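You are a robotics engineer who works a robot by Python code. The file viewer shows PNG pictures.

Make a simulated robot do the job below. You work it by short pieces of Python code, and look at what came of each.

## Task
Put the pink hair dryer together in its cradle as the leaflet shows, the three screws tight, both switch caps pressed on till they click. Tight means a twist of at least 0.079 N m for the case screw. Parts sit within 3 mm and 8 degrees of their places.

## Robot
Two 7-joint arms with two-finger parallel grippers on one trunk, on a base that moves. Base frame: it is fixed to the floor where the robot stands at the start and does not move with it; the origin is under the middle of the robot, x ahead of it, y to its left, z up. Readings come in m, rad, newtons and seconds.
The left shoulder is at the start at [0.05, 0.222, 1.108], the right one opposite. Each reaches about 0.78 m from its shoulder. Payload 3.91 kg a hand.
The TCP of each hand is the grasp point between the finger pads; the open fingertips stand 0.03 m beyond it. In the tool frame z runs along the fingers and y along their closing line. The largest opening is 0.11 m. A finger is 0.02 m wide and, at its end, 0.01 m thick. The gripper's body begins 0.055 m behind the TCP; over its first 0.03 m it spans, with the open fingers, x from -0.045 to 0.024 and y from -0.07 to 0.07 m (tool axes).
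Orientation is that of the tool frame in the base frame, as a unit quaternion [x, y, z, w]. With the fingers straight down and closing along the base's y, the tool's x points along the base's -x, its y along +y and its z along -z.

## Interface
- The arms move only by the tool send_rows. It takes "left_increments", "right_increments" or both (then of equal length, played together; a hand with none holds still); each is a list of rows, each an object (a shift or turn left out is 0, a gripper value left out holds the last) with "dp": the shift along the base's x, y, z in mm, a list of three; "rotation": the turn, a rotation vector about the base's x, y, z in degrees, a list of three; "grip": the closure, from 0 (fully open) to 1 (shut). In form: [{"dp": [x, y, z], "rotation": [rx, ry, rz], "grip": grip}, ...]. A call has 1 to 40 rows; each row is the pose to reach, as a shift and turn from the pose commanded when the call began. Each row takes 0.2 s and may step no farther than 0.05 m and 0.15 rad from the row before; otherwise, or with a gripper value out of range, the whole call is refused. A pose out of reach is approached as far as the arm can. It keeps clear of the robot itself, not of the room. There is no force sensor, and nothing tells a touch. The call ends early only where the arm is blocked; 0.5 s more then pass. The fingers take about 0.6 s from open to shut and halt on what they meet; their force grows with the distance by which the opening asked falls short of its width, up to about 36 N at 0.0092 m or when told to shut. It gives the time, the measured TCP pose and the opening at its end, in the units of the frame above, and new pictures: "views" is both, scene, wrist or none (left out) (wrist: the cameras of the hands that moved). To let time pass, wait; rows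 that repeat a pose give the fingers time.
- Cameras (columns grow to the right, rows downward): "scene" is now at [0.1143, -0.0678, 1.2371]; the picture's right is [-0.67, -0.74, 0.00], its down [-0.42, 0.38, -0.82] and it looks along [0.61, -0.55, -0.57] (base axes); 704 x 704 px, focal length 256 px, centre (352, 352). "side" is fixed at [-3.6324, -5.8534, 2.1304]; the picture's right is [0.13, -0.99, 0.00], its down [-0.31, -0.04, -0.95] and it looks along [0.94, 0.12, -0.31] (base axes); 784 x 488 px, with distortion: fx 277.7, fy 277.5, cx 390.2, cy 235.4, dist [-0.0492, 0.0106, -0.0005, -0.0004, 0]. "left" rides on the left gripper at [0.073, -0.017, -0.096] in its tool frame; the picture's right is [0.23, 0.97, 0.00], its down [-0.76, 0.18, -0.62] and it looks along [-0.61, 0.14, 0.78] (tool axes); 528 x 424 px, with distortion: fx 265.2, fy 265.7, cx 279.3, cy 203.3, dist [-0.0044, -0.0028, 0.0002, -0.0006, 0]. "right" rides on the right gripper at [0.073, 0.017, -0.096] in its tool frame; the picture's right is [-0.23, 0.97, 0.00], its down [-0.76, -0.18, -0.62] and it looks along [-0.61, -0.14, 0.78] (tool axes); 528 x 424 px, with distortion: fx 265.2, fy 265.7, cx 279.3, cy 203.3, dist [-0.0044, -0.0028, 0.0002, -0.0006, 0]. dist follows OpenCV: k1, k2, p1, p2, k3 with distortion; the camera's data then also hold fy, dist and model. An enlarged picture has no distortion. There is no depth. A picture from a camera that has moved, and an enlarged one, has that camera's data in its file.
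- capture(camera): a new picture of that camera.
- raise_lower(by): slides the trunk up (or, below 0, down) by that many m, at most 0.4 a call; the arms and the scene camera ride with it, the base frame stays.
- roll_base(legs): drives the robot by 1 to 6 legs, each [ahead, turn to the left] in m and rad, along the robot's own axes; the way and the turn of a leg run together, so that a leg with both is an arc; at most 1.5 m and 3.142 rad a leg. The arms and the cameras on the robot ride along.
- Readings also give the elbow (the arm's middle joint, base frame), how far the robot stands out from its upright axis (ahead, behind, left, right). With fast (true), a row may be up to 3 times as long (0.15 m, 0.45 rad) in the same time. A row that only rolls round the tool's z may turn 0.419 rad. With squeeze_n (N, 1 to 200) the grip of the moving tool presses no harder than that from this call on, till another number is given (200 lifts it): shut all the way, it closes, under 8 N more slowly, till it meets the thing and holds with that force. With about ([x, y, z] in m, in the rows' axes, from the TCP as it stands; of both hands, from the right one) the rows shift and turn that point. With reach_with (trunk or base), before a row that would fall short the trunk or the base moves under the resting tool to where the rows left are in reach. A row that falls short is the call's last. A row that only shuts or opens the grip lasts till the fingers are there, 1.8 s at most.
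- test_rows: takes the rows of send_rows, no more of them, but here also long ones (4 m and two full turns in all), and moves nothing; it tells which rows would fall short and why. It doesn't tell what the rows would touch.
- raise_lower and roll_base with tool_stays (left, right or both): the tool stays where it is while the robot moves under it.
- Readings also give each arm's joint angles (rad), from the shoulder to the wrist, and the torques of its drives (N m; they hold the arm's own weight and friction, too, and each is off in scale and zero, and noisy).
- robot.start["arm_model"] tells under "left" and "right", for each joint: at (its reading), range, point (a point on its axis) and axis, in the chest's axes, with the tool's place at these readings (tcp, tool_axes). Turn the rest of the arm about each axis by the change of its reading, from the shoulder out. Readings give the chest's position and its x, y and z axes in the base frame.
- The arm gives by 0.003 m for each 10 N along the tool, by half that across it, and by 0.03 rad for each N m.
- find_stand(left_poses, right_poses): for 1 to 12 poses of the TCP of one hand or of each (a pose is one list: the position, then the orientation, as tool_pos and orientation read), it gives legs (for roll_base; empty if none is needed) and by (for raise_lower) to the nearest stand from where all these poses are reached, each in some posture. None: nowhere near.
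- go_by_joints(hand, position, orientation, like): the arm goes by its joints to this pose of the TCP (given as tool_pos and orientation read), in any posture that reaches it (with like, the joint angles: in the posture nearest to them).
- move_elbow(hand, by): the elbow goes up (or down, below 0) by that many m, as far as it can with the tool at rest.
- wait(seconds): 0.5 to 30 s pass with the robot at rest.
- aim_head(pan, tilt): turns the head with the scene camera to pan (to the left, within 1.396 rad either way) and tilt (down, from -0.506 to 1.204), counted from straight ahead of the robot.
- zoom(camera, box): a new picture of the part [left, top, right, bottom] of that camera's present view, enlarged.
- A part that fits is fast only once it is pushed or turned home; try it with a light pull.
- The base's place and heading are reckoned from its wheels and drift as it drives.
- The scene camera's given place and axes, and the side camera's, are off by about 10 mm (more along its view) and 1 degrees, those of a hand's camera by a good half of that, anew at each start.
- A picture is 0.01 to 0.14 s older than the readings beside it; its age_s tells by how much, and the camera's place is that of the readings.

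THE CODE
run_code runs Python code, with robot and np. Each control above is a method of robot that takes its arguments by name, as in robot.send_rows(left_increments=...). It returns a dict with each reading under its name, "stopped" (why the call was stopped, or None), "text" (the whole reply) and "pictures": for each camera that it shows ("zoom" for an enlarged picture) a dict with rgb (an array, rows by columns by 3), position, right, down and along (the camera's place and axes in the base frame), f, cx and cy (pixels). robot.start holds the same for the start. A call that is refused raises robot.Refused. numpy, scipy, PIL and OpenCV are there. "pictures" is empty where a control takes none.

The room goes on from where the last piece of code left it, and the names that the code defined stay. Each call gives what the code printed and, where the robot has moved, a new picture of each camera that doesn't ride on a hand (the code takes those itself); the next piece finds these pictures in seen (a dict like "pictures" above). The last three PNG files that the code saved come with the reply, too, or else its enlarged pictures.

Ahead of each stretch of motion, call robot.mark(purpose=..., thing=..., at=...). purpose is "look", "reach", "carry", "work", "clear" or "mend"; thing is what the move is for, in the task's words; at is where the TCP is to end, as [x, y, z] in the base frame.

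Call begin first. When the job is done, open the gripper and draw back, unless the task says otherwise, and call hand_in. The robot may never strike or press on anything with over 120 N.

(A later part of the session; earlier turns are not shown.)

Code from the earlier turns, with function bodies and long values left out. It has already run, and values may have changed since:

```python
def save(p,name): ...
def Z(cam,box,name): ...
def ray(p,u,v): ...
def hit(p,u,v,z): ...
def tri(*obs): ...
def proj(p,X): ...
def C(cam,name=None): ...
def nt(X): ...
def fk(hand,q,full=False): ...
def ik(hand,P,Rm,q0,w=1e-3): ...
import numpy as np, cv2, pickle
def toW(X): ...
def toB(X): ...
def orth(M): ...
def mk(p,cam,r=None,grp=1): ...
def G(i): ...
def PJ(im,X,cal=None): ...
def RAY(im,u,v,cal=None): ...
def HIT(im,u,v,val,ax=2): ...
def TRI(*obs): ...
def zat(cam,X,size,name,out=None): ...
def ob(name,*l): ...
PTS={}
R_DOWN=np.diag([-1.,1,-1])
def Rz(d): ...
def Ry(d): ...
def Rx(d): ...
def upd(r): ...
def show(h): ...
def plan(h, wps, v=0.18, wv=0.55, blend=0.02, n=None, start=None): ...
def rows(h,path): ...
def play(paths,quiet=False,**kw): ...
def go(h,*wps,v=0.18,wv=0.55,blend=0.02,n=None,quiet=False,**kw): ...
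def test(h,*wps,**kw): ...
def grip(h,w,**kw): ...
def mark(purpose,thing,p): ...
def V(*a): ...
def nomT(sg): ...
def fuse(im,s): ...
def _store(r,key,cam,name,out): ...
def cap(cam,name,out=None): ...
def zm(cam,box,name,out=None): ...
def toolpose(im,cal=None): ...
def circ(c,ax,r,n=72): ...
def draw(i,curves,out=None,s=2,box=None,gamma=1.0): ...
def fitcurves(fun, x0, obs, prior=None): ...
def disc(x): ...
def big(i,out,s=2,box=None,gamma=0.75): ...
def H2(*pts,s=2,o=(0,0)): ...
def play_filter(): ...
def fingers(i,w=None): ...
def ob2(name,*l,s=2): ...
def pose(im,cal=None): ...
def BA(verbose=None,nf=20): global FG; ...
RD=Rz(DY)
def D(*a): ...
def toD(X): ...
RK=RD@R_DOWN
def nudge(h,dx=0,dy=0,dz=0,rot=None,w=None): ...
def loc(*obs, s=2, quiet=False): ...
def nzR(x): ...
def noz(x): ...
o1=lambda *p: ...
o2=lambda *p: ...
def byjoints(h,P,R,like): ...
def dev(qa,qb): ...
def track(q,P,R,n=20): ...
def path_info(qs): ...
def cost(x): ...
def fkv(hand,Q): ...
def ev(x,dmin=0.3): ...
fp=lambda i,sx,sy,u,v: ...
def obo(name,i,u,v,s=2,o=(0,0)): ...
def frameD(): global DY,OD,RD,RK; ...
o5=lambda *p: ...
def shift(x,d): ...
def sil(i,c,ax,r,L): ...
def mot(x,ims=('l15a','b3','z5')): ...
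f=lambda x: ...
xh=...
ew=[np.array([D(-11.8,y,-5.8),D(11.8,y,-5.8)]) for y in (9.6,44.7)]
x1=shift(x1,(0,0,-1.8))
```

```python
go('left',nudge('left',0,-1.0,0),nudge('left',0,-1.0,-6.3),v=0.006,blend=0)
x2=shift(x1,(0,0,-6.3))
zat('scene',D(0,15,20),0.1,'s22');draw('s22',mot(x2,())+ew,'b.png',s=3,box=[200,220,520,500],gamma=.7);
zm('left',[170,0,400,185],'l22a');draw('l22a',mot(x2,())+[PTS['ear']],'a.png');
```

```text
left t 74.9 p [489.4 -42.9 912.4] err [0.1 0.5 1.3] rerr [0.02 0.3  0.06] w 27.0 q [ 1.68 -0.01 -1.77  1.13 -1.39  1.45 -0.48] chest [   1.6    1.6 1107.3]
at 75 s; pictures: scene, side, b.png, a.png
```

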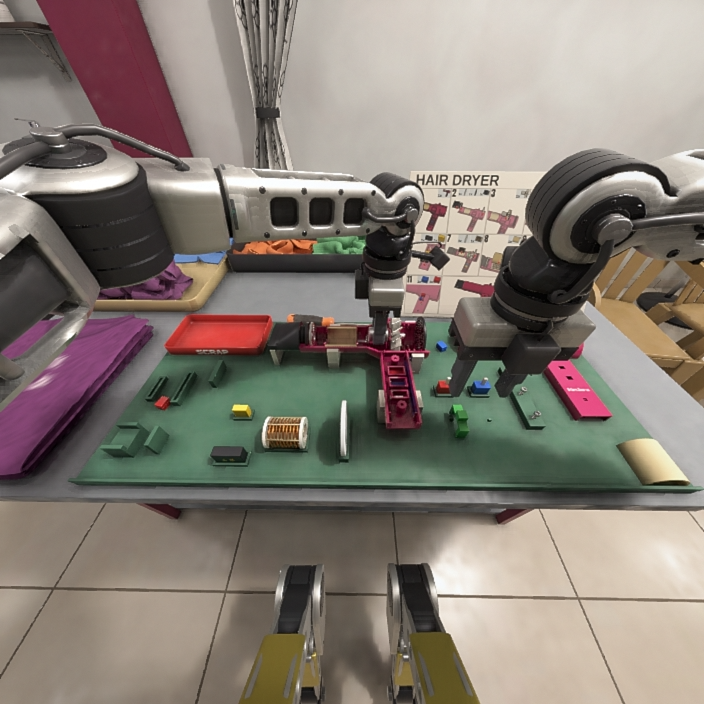

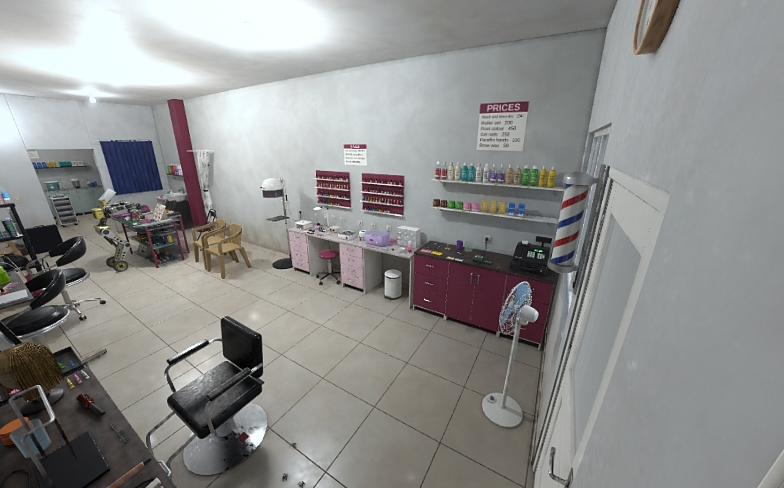

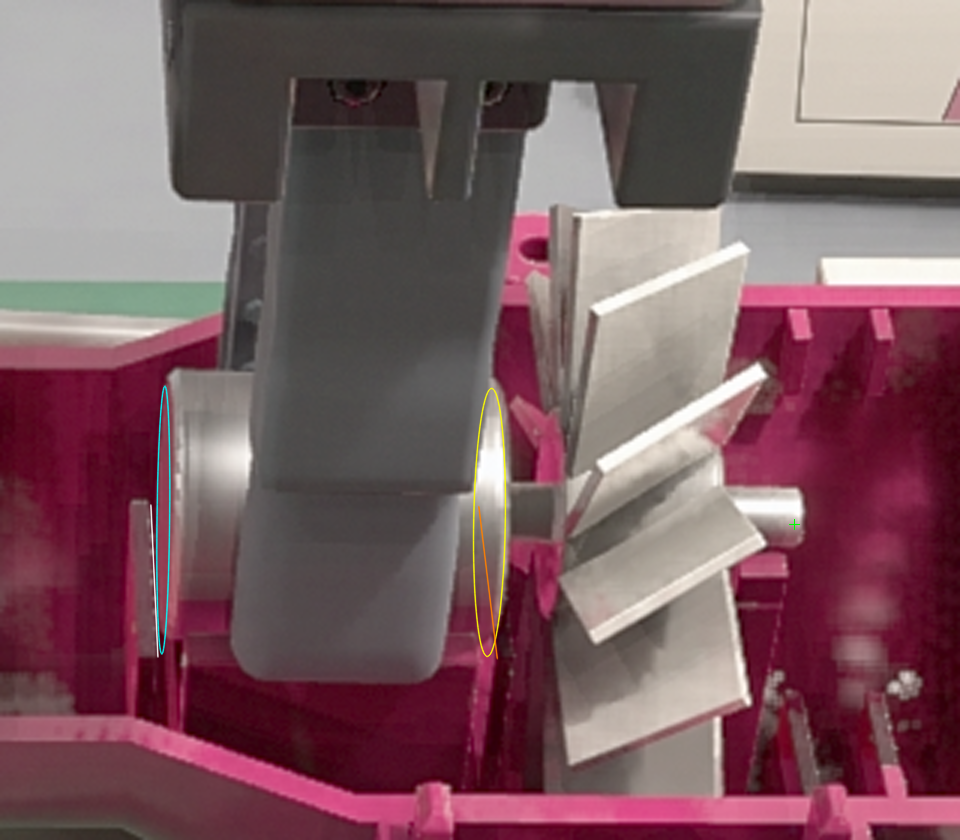

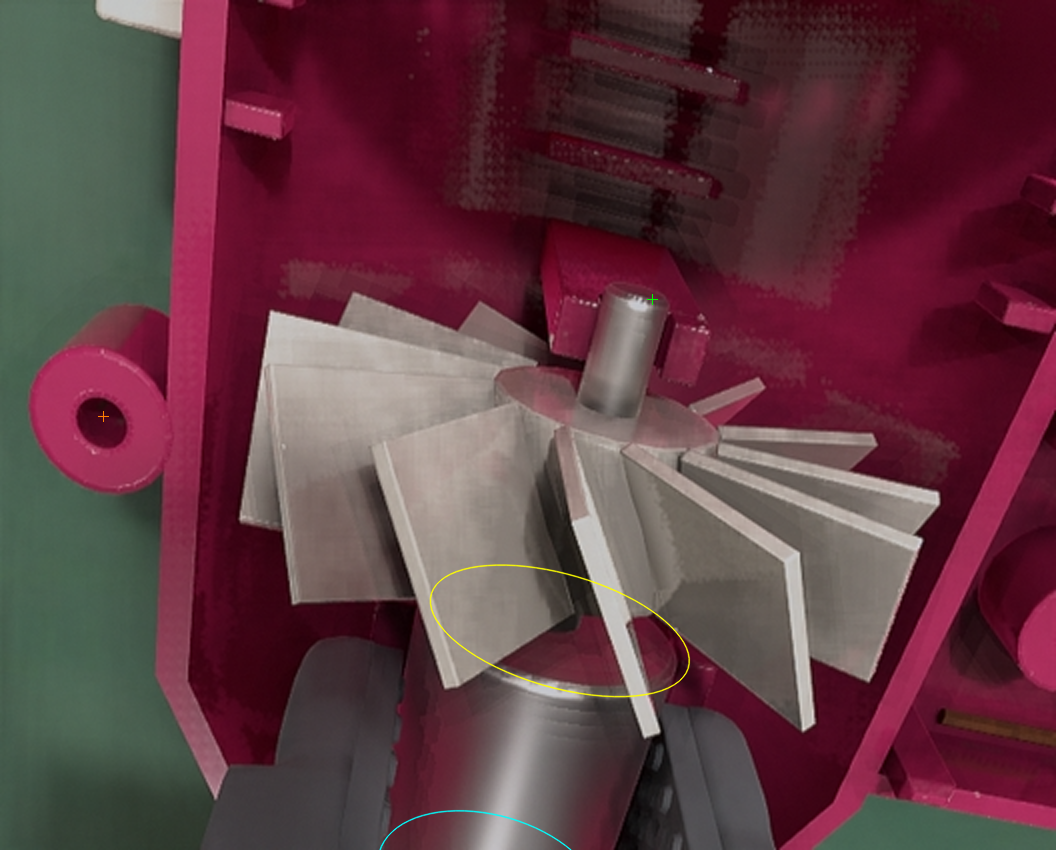

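```python
go('left',nudge('left',-0.9,0,0),n=2)
mark('clear','motor with fan',D(0,27,80))
grip('left',0.036)
x3=shift(x2,(0,0,-2.5));print(toD(V(*x3[:3])))
zat('scene',D(0,15,20),0.1,'s23');draw('s23',mot(x3,())+ew,'b.png',s=3,box=[200,220,520,500],gamma=.7);
zm('left',[170,0,400,185],'l23a');draw('l23a',mot(x3,())+[PTS['ear']],'a.png');
```

```text
left t 75.5 p [489.1 -43.  912.3] err [0.7 0.4 1.2] rerr [-0.08 -0.05  0.05] w 27.0 q [ 1.68 -0.   -1.77  1.14 -1.39  1.45 -0.47] chest [   1.7    1.6 1107.3]
left t 76.1 p [487.7 -43.4 910.3] err [-0.7 -0.  -0.8] rerr [-0.08 -0.05  0.05] w 37.9 q [ 1.68 -0.   -1.78  1.14 -1.39  1.45 -0.47] chest [   1.7    1.6 1107.2]
[ 0.0553 27.1859  0.0029]
at 76 s; pictures: scene, side, b.png, a.png
```

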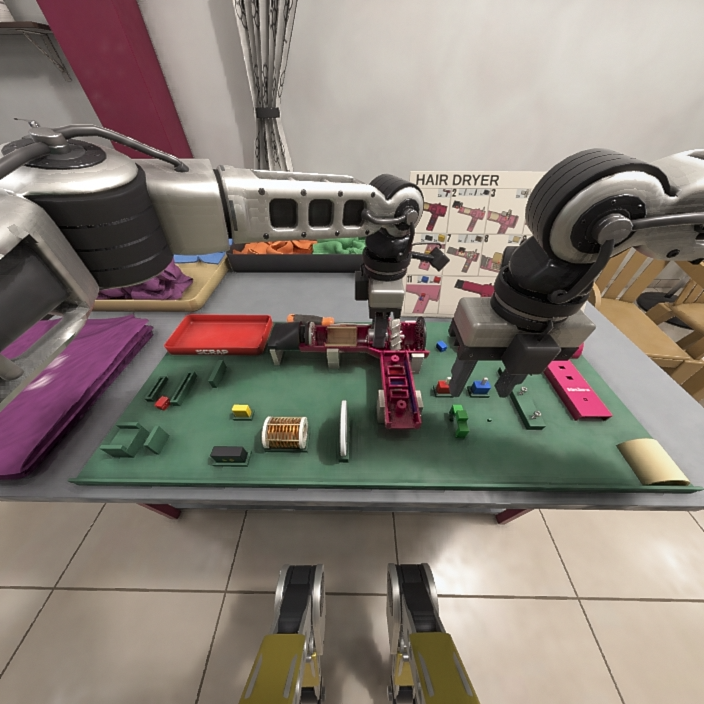

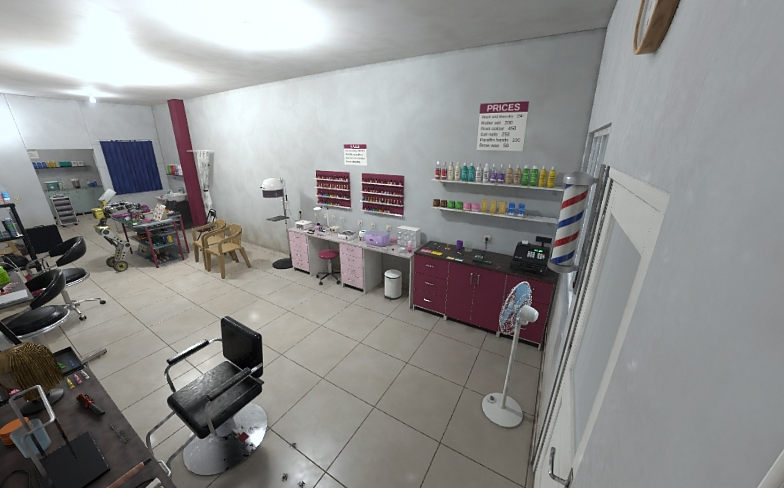

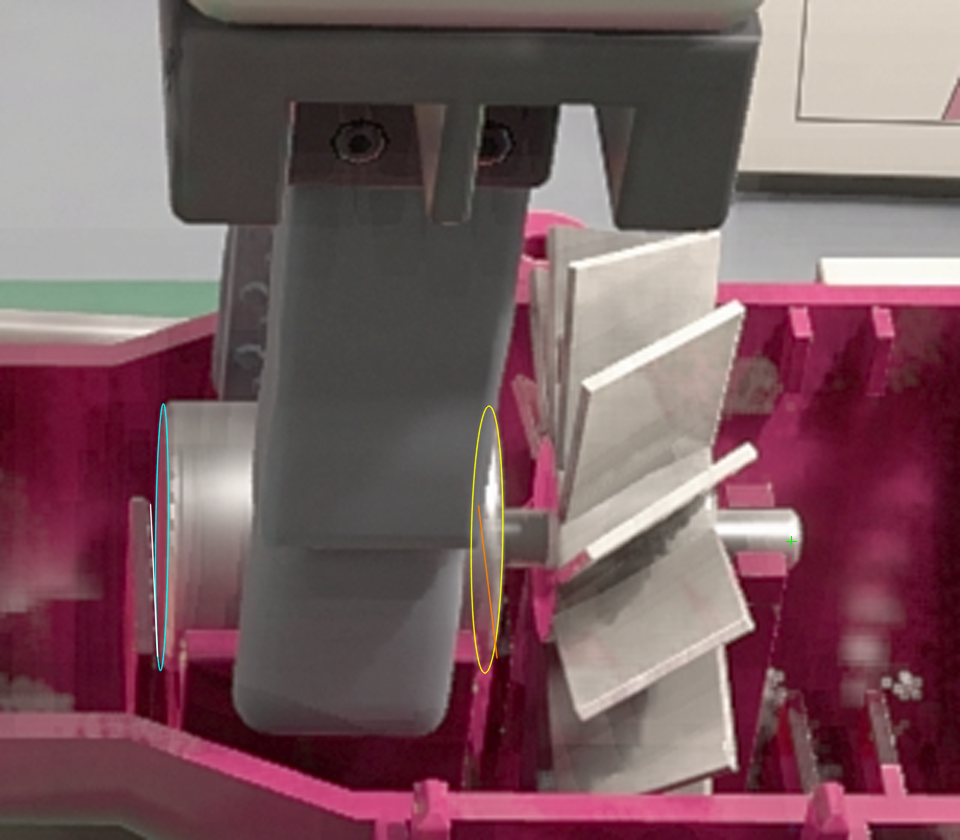

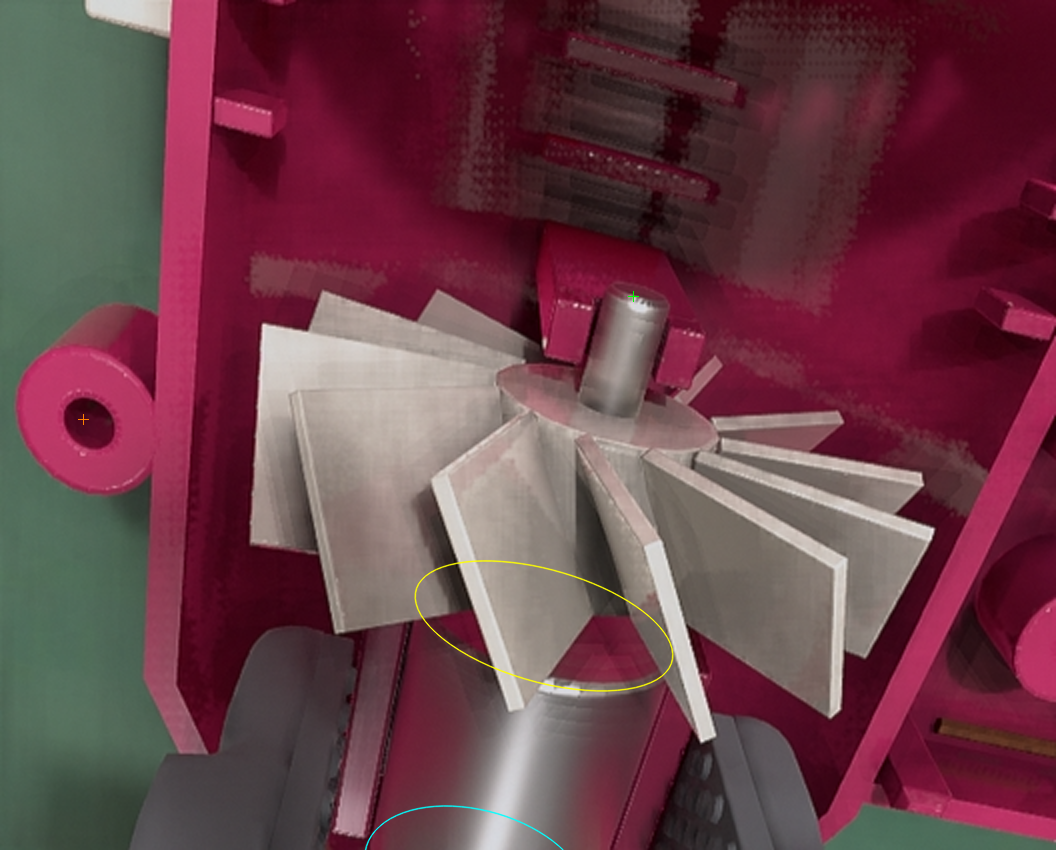

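```python
grip('left',0.046)
Rc=Rz(-2.35-180)@R_DOWN;Pc=V(332.4,-158.5,886)
mark('reach','green motor clamp',Pc)
pl=plan('left',[nudge('left',0,0,65),(V(400,90,985),Rz(45)@RK,0.055),(V(296,179,950),RK,0.06)],v=0.2,wv=0.62)
pr=plan('right',[(Pc+V(0,0,30),Rc,0.028),(Pc,Rc,0.028)],v=0.06)
play({'left':pl,'right':pr})
zm('right',[215,80,385,216],'r9a');draw('r9a',fingers('r9a')+[np.array([PTS[n] for n in('ct_fl','ct_fr','ct_nr','ct_nl','ct_fl')])],'a.png')
zat('scene',D(0,15,20),0.1,'s24');draw('s24',mot(x3,())+ew,'b.png',s=3,box=[200,220,520,500],gamma=.7);
zat('scene',Pc-V(0,0,35),0.1,'s24c');big('s24c','c.png',s=3,box=[220,220,520,520],gamma=.7);
```

```text
left t 76.6 p [487.6 -43.5 910.1] err [-0.8 -0.1 -1. ] rerr [-0.08 -0.05  0.05] w 46.0 q [ 1.68 -0.   -1.78  1.14 -1.39  1.45 -0.47] chest [   1.7    1.6 1107.2]
left t 81.1 p [296.4 178.  950. ] err [ 0.4 -1.   0. ] rerr [-0.29 -0.29  0.2 ] w 60.1 q [ 1.78  0.98 -1.66  2.39 -1.43  1.54 -1.75] chest [  -1.3    0.5 1107.3]
right t 81.1 p [ 331.  -158.7  895.2] err [-1.4 -0.2  9.2] rerr [-1.15 -0.09  0.08] w 28.4 q [ 1.74  0.84 -1.85  2.24 -1.58  1.4   1.43] chest [  -1.3    0.5 1107.3]
at 81 s; pictures: scene, side, a.png, b.png, c.png
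```

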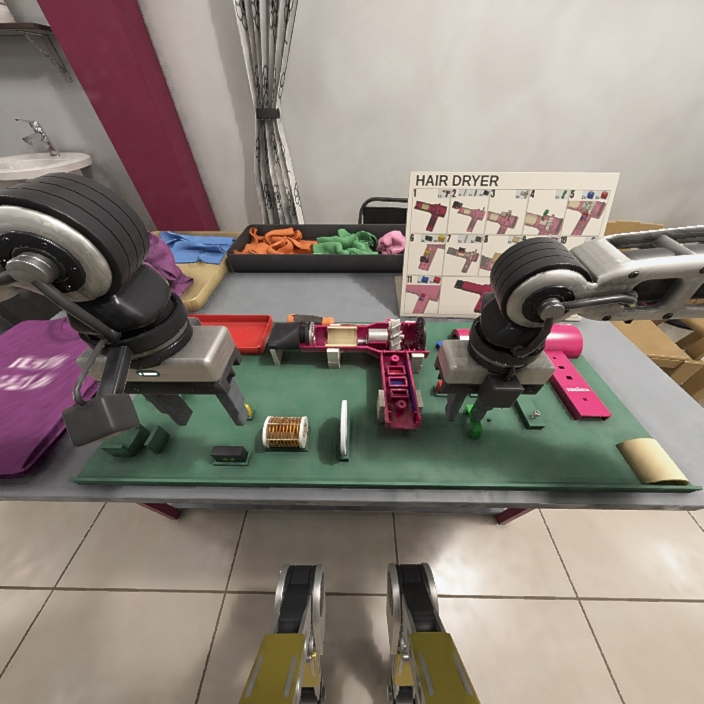

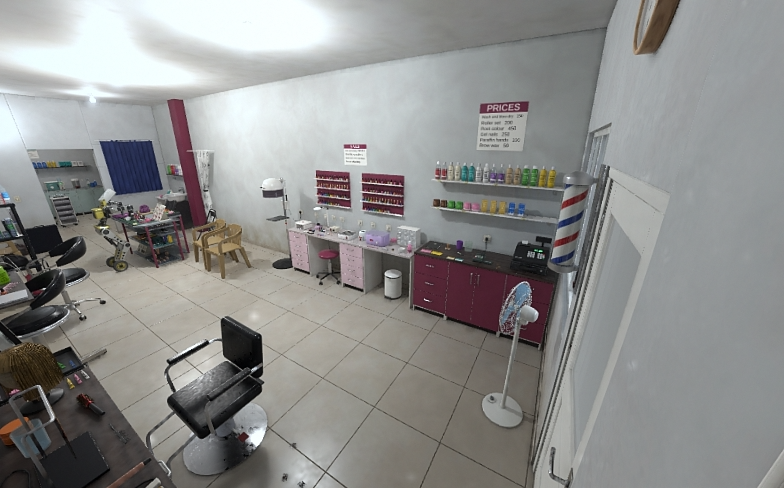

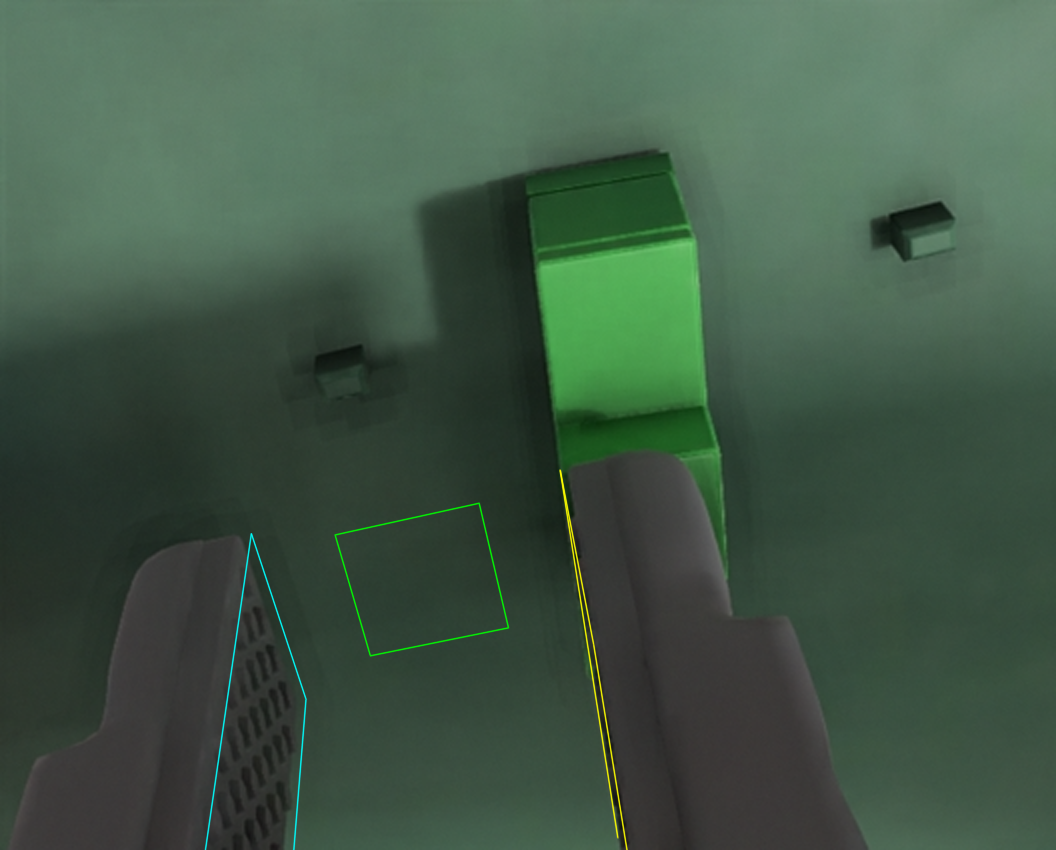

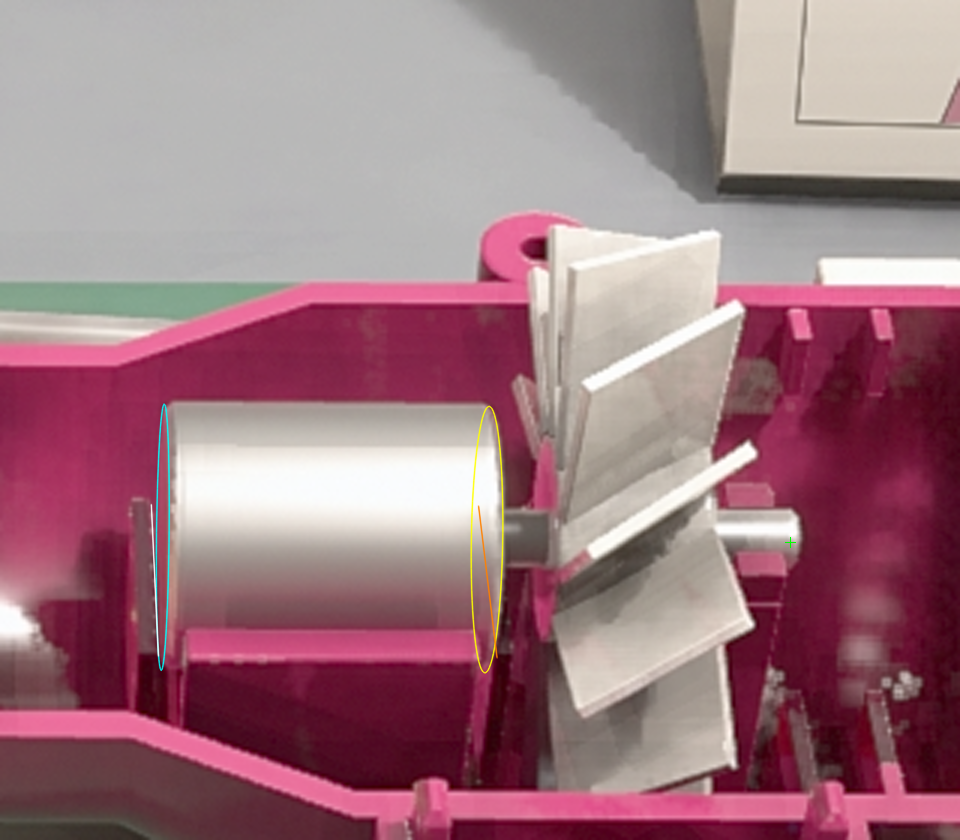

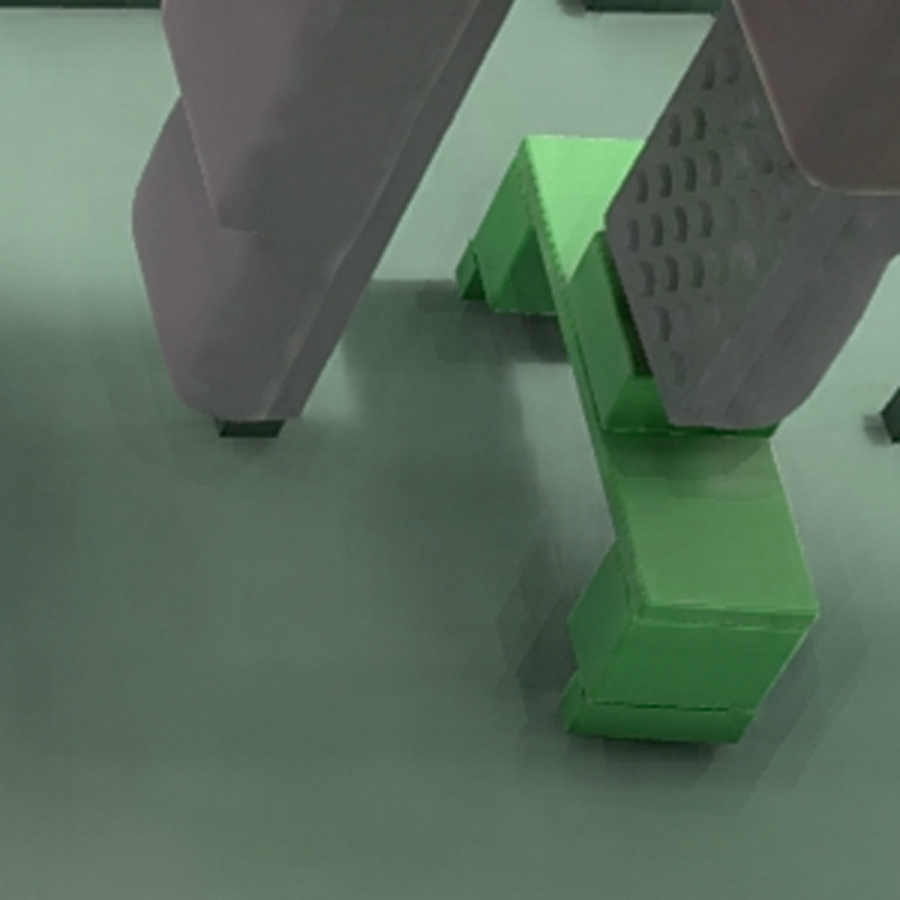

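```python
pts=[HIT('r9a',*H2(uv)[0],.8566) for uv in ((539,266),(695,238))]+[HIT('s24c',*H2(uv,s=3,o=(220,220))[0],.8566) for uv in ((527,136),(641,606),(819,612))]
print(np.round(np.array(pts)*1e3,1))
mark('mend','green motor clamp',V(332.4,-180,905))
go('right',Pc+V(0,0,20),Pc+V(0,-21,22),v=0.06,blend=0.005)
zm('right',[215,80,385,216],'r10a');draw('r10a',fingers('r10a'),'a.png')
zat('scene',V(332,-180,850),0.1,'s25c');big('s25c','c.png',s=3,box=[220,220,520,520],gamma=.7);
```

```text
[[ 355.1 -175.3  856.6]
 [ 353.8 -188.8  856.6]
 [ 354.9 -175.3  856.6]
 [ 310.3 -170.2  856.6]
 [ 309.6 -184.5  856.6]]
right t 82.6 p [ 332.4 -178.5  908.7] err [-0.   1.   0.7] rerr [0.   0.   0.08] w 28.0 q [ 1.78  0.93 -1.84  2.26 -1.54  1.41  1.35] chest [   0.5    0.3 1108. ]
at 83 s; pictures: scene, side, a.png, c.png
```

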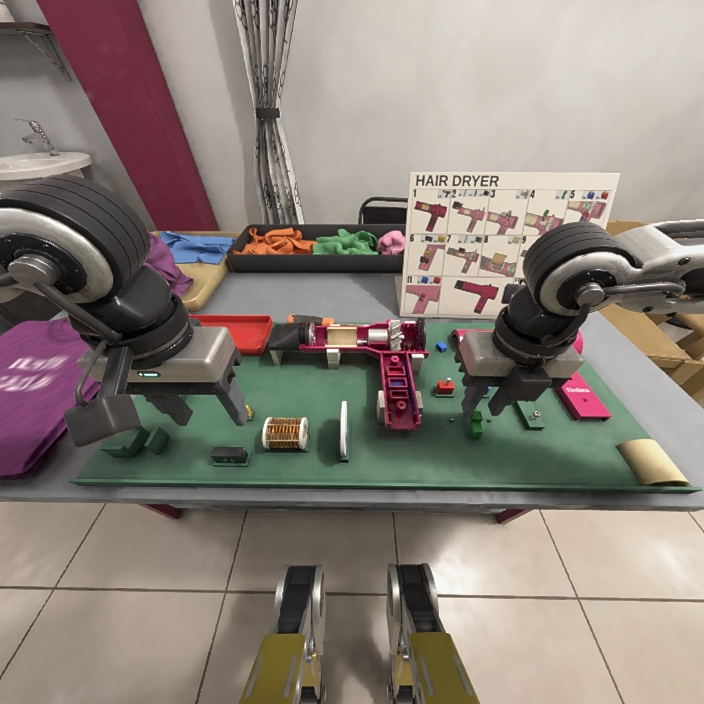

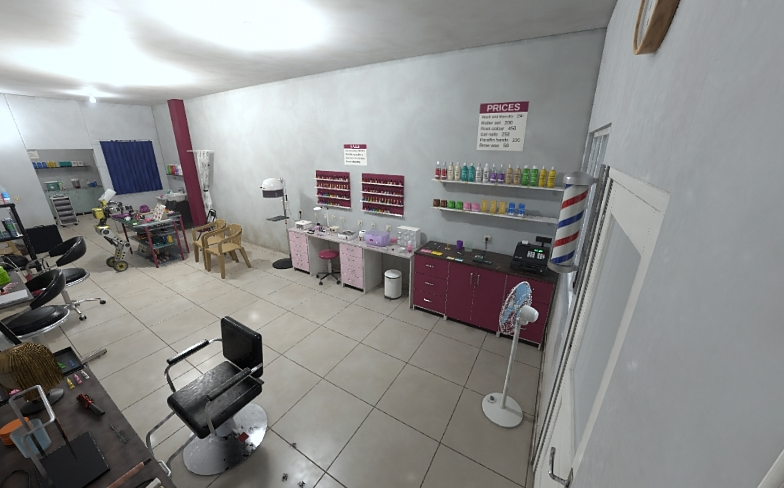

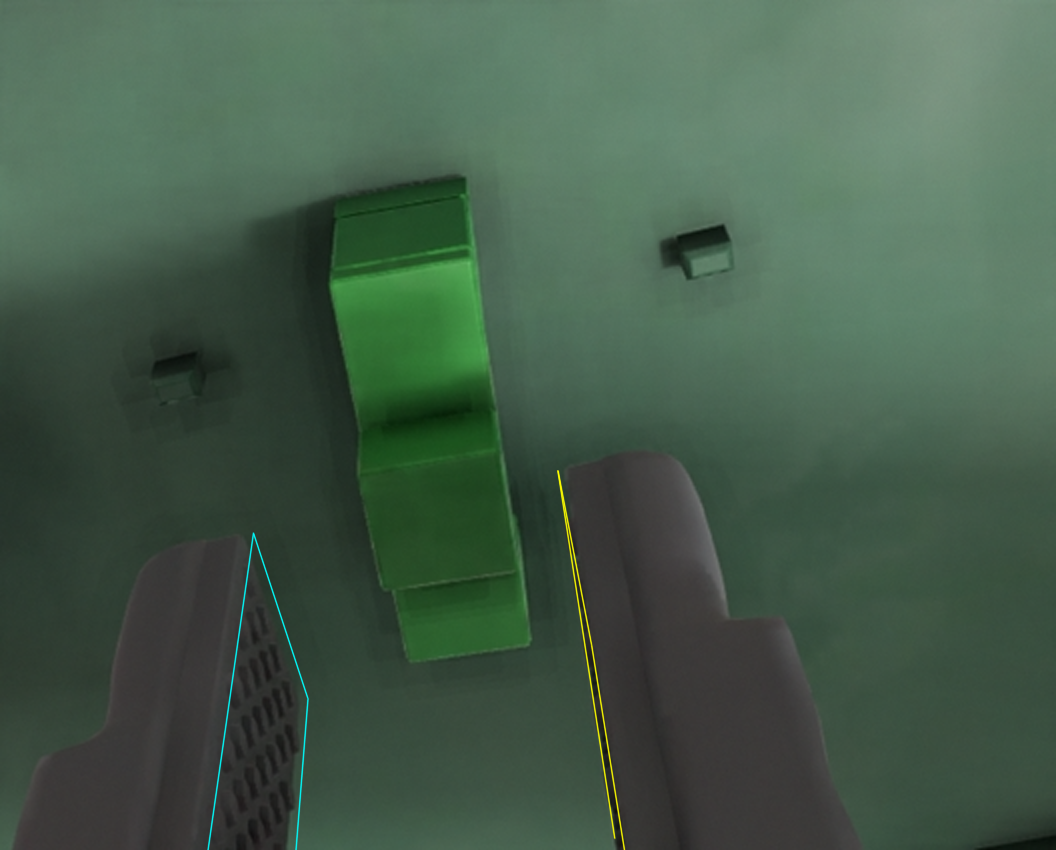

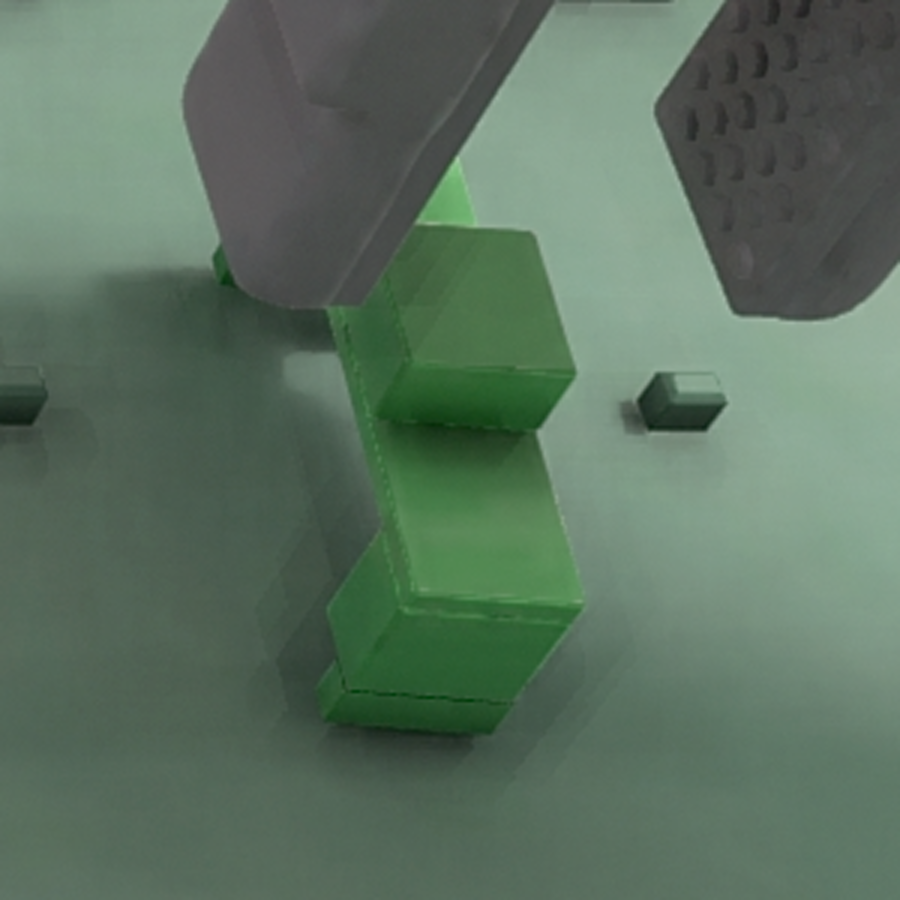

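```python
loc(('r10a','peg',708,262))
q=np.array([HIT('r10a',*H2(uv)[0],.8566) for uv in ((331,283),(472,256),(531,645),(410,662))]);print(q*1e3)
cc=q.mean(0);d=(q[0]+q[1]-q[2]-q[3]);yaw=np.degrees(np.arctan2(d[1],d[0]));print(cc*1e3,yaw)
Rc=Rz(yaw-180)@R_DOWN;Pc=np.r_[cc[:2],.8857]
mark('reach','green motor clamp',Pc)
go('right',(Pc+V(0,0,14),Rc),(Pc,Rc),v=0.05)
grip('right',0.0,squeeze_n=22)
zm('right',[215,80,385,216],'r11a');draw('r11a',fingers('r11a')+[np.r_[q,q[:1]]],'a.png');
```

```text
adj [-0.01 -0.    0.  ] [ 0.16 -0.71 -0.01] res [ 0.2 -0.1]
tool in D [-152.85 -112.45   26.06] rot [ -0.05  -0.08 178.88] cmd [-153.13 -112.61   25.94]
[[ 355.2987 -176.0984  856.6   ]
 [ 354.2968 -189.7206  856.6   ]
 [ 309.7024 -185.4868  856.6   ]
 [ 311.037  -171.9224  856.6   ]]
[ 332.5837 -180.807   856.6   ] -5.406724342830403
right t 83.9 p [ 332.9 -181.1  884.2] err [ 0.3 -0.3 -1.5] rerr [0.1  0.13 0.33] w 28.0 q [ 1.73  0.93 -1.88  2.26 -1.61  1.37  1.4 ] chest [   0.6    0.4 1108. ]
right t 85.3 p [ 332.9 -181.   884.4] err [ 0.3 -0.2 -1.3] rerr [0.11 0.02 0.33] w 13.3 q [ 1.73  0.93 -1.87  2.26 -1.61  1.37  1.4 ] chest [   0.6    0.5 1108. ]
at 85 s; pictures: scene, side, a.png
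```

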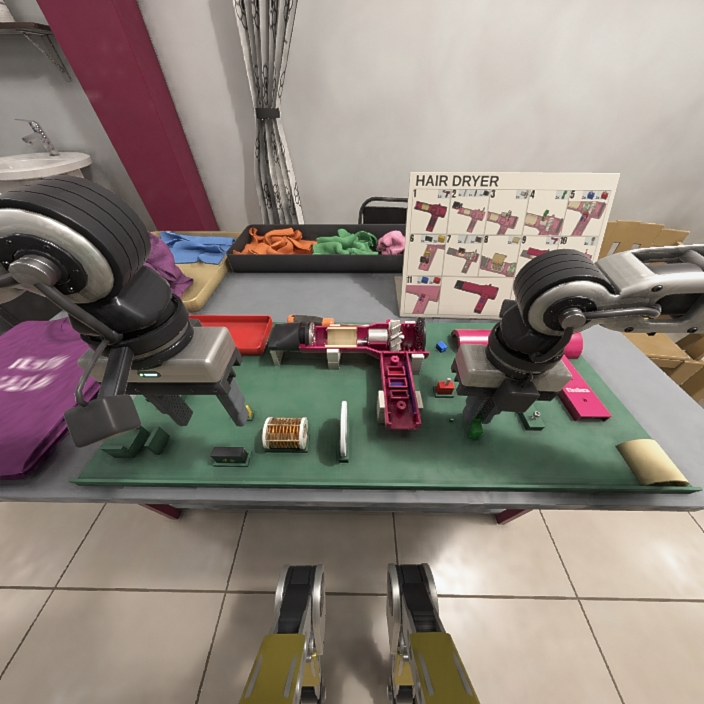

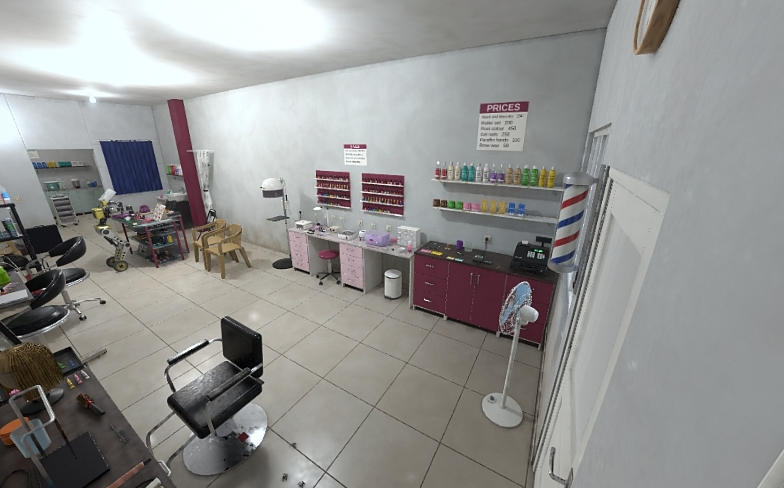

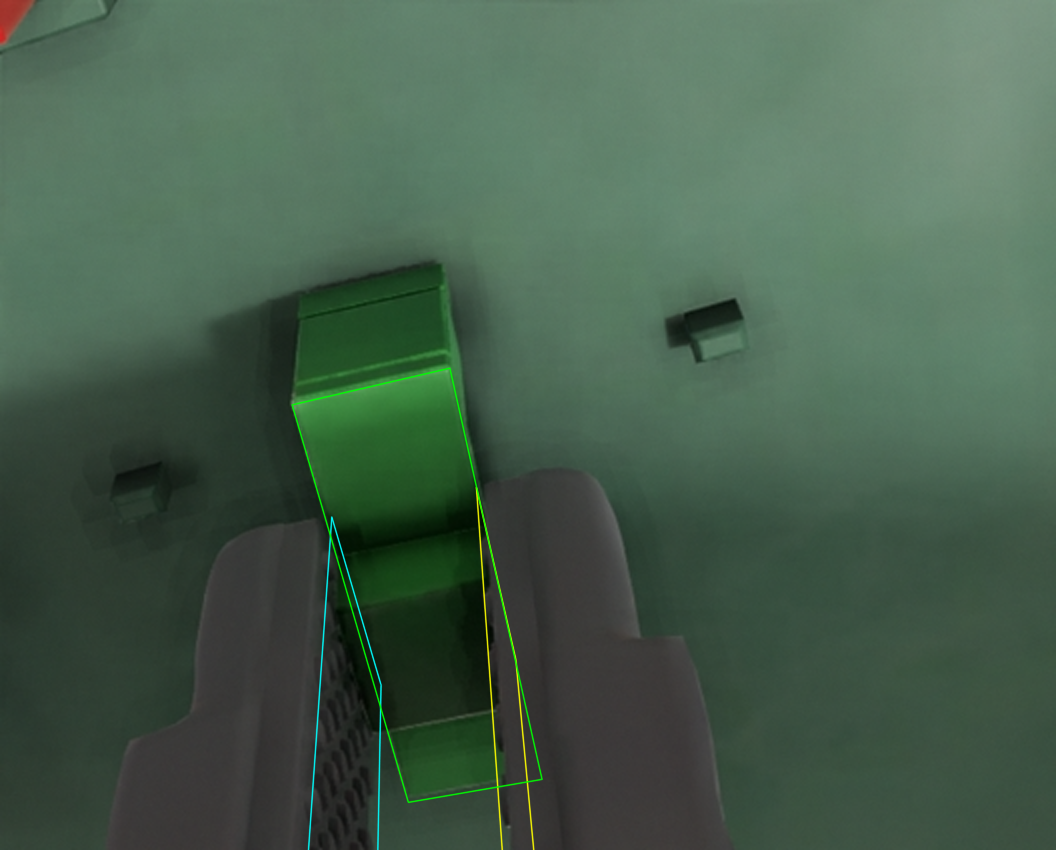

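```python
RA=Rz(-180)@RK
mark('carry','green motor clamp',D(0,27,47))
go('right',Pc+V(0,0,60),(V(400,-110,985),RA),D(0,27,104),D(0,27,68),v=0.18)
zm('right',[150,20,420,237],'r12a');big('r12a','a.png')
zat('scene',D(0,15,20),0.1,'s26');big('s26','b.png',s=2,box=[110,130,600,560],gamma=.7)
cap('right','R12','c.png');
```

```text
right t 87.9 p [489.5 -44.6 951.3] err [ 1.2 -1.6  1.2] rerr [0.09 0.13 0.08] w 13.2 q [ 1.76  0.29 -1.73  1.39 -1.37  1.5   1.1 ] chest [   0.9    1.4 1106.6]
at 88 s; pictures: scene, side, a.png, b.png, c.png
```

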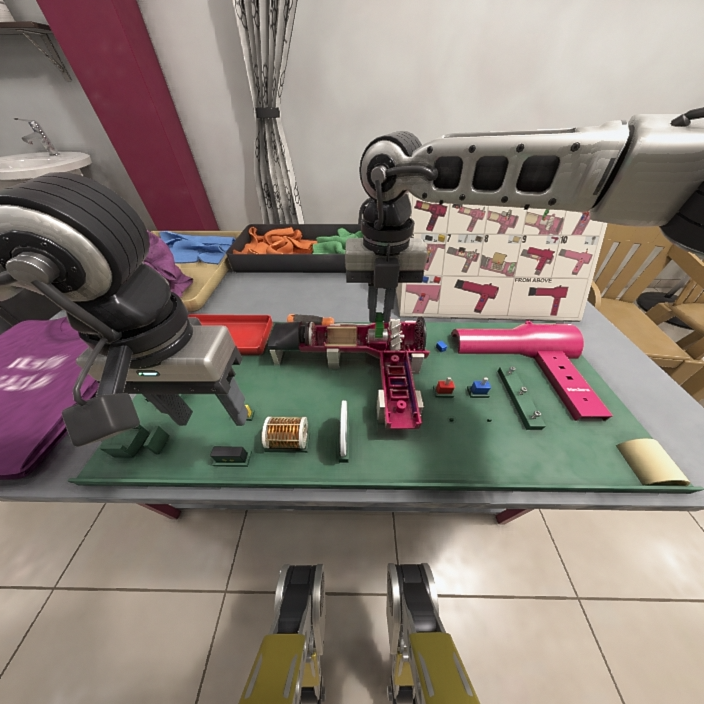

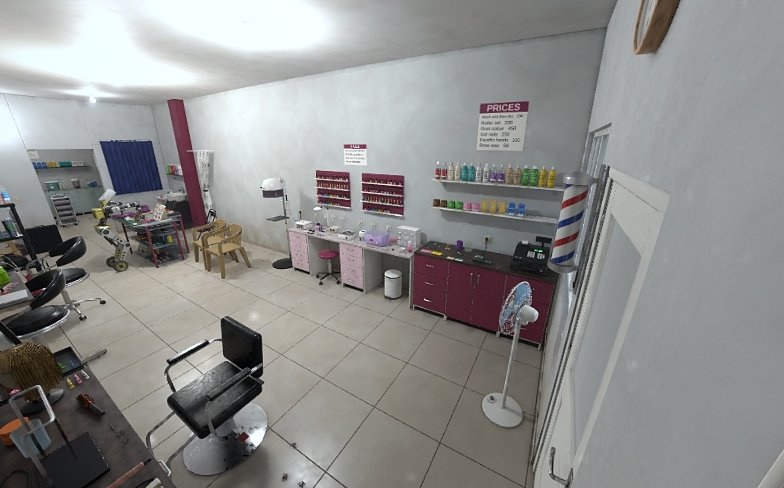

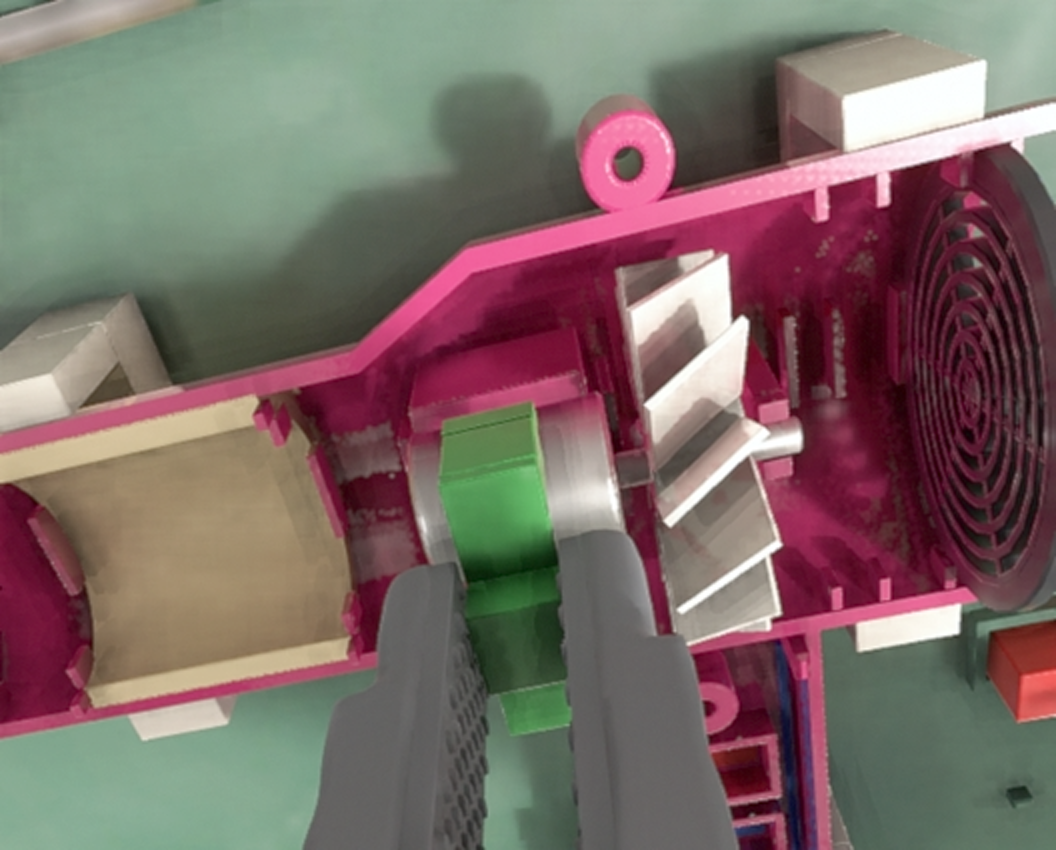

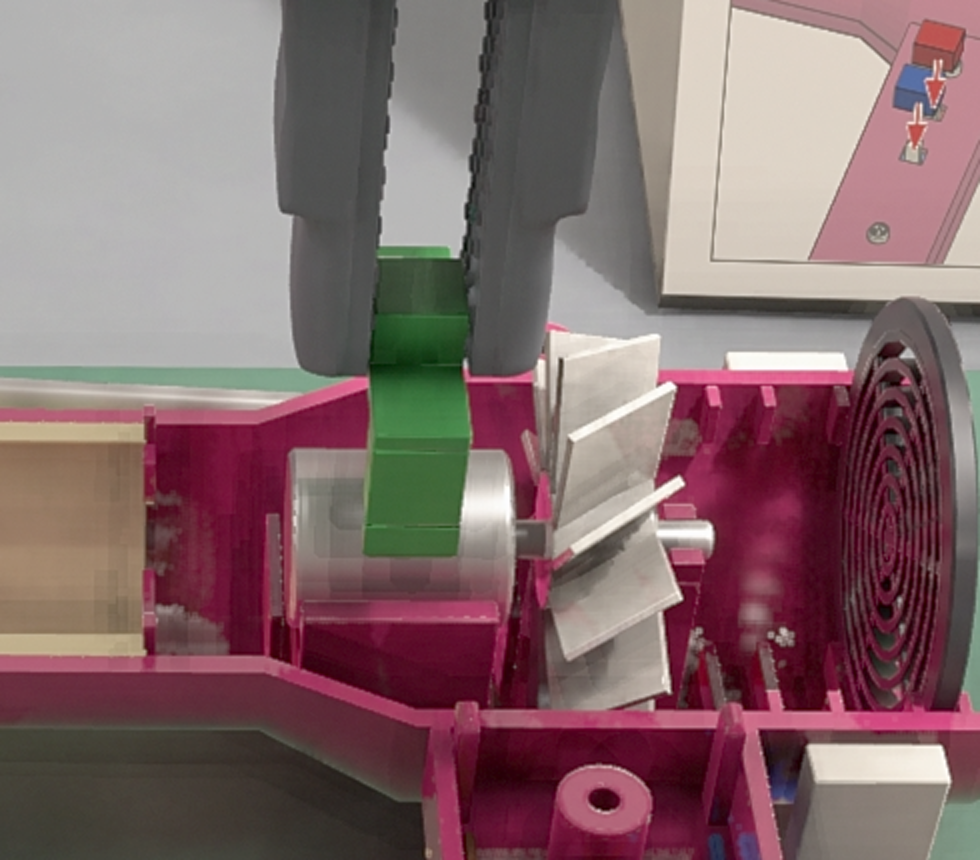

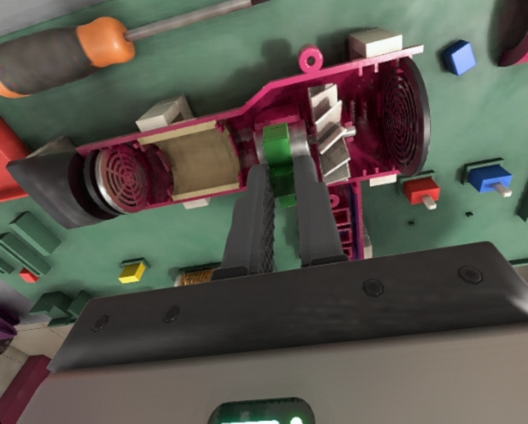

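```python
zm('right',[0,120,165,252],'r12b');big('r12b','a.png',gamma=.6)
zm('right',[0,0,280,225],'r12c');big('r12c','b.png')
zm('right',[395,20,528,127],'r12d');big('r12d','c.png')
```

```text
at 88 s; pictures: a.png, b.png, c.png
```

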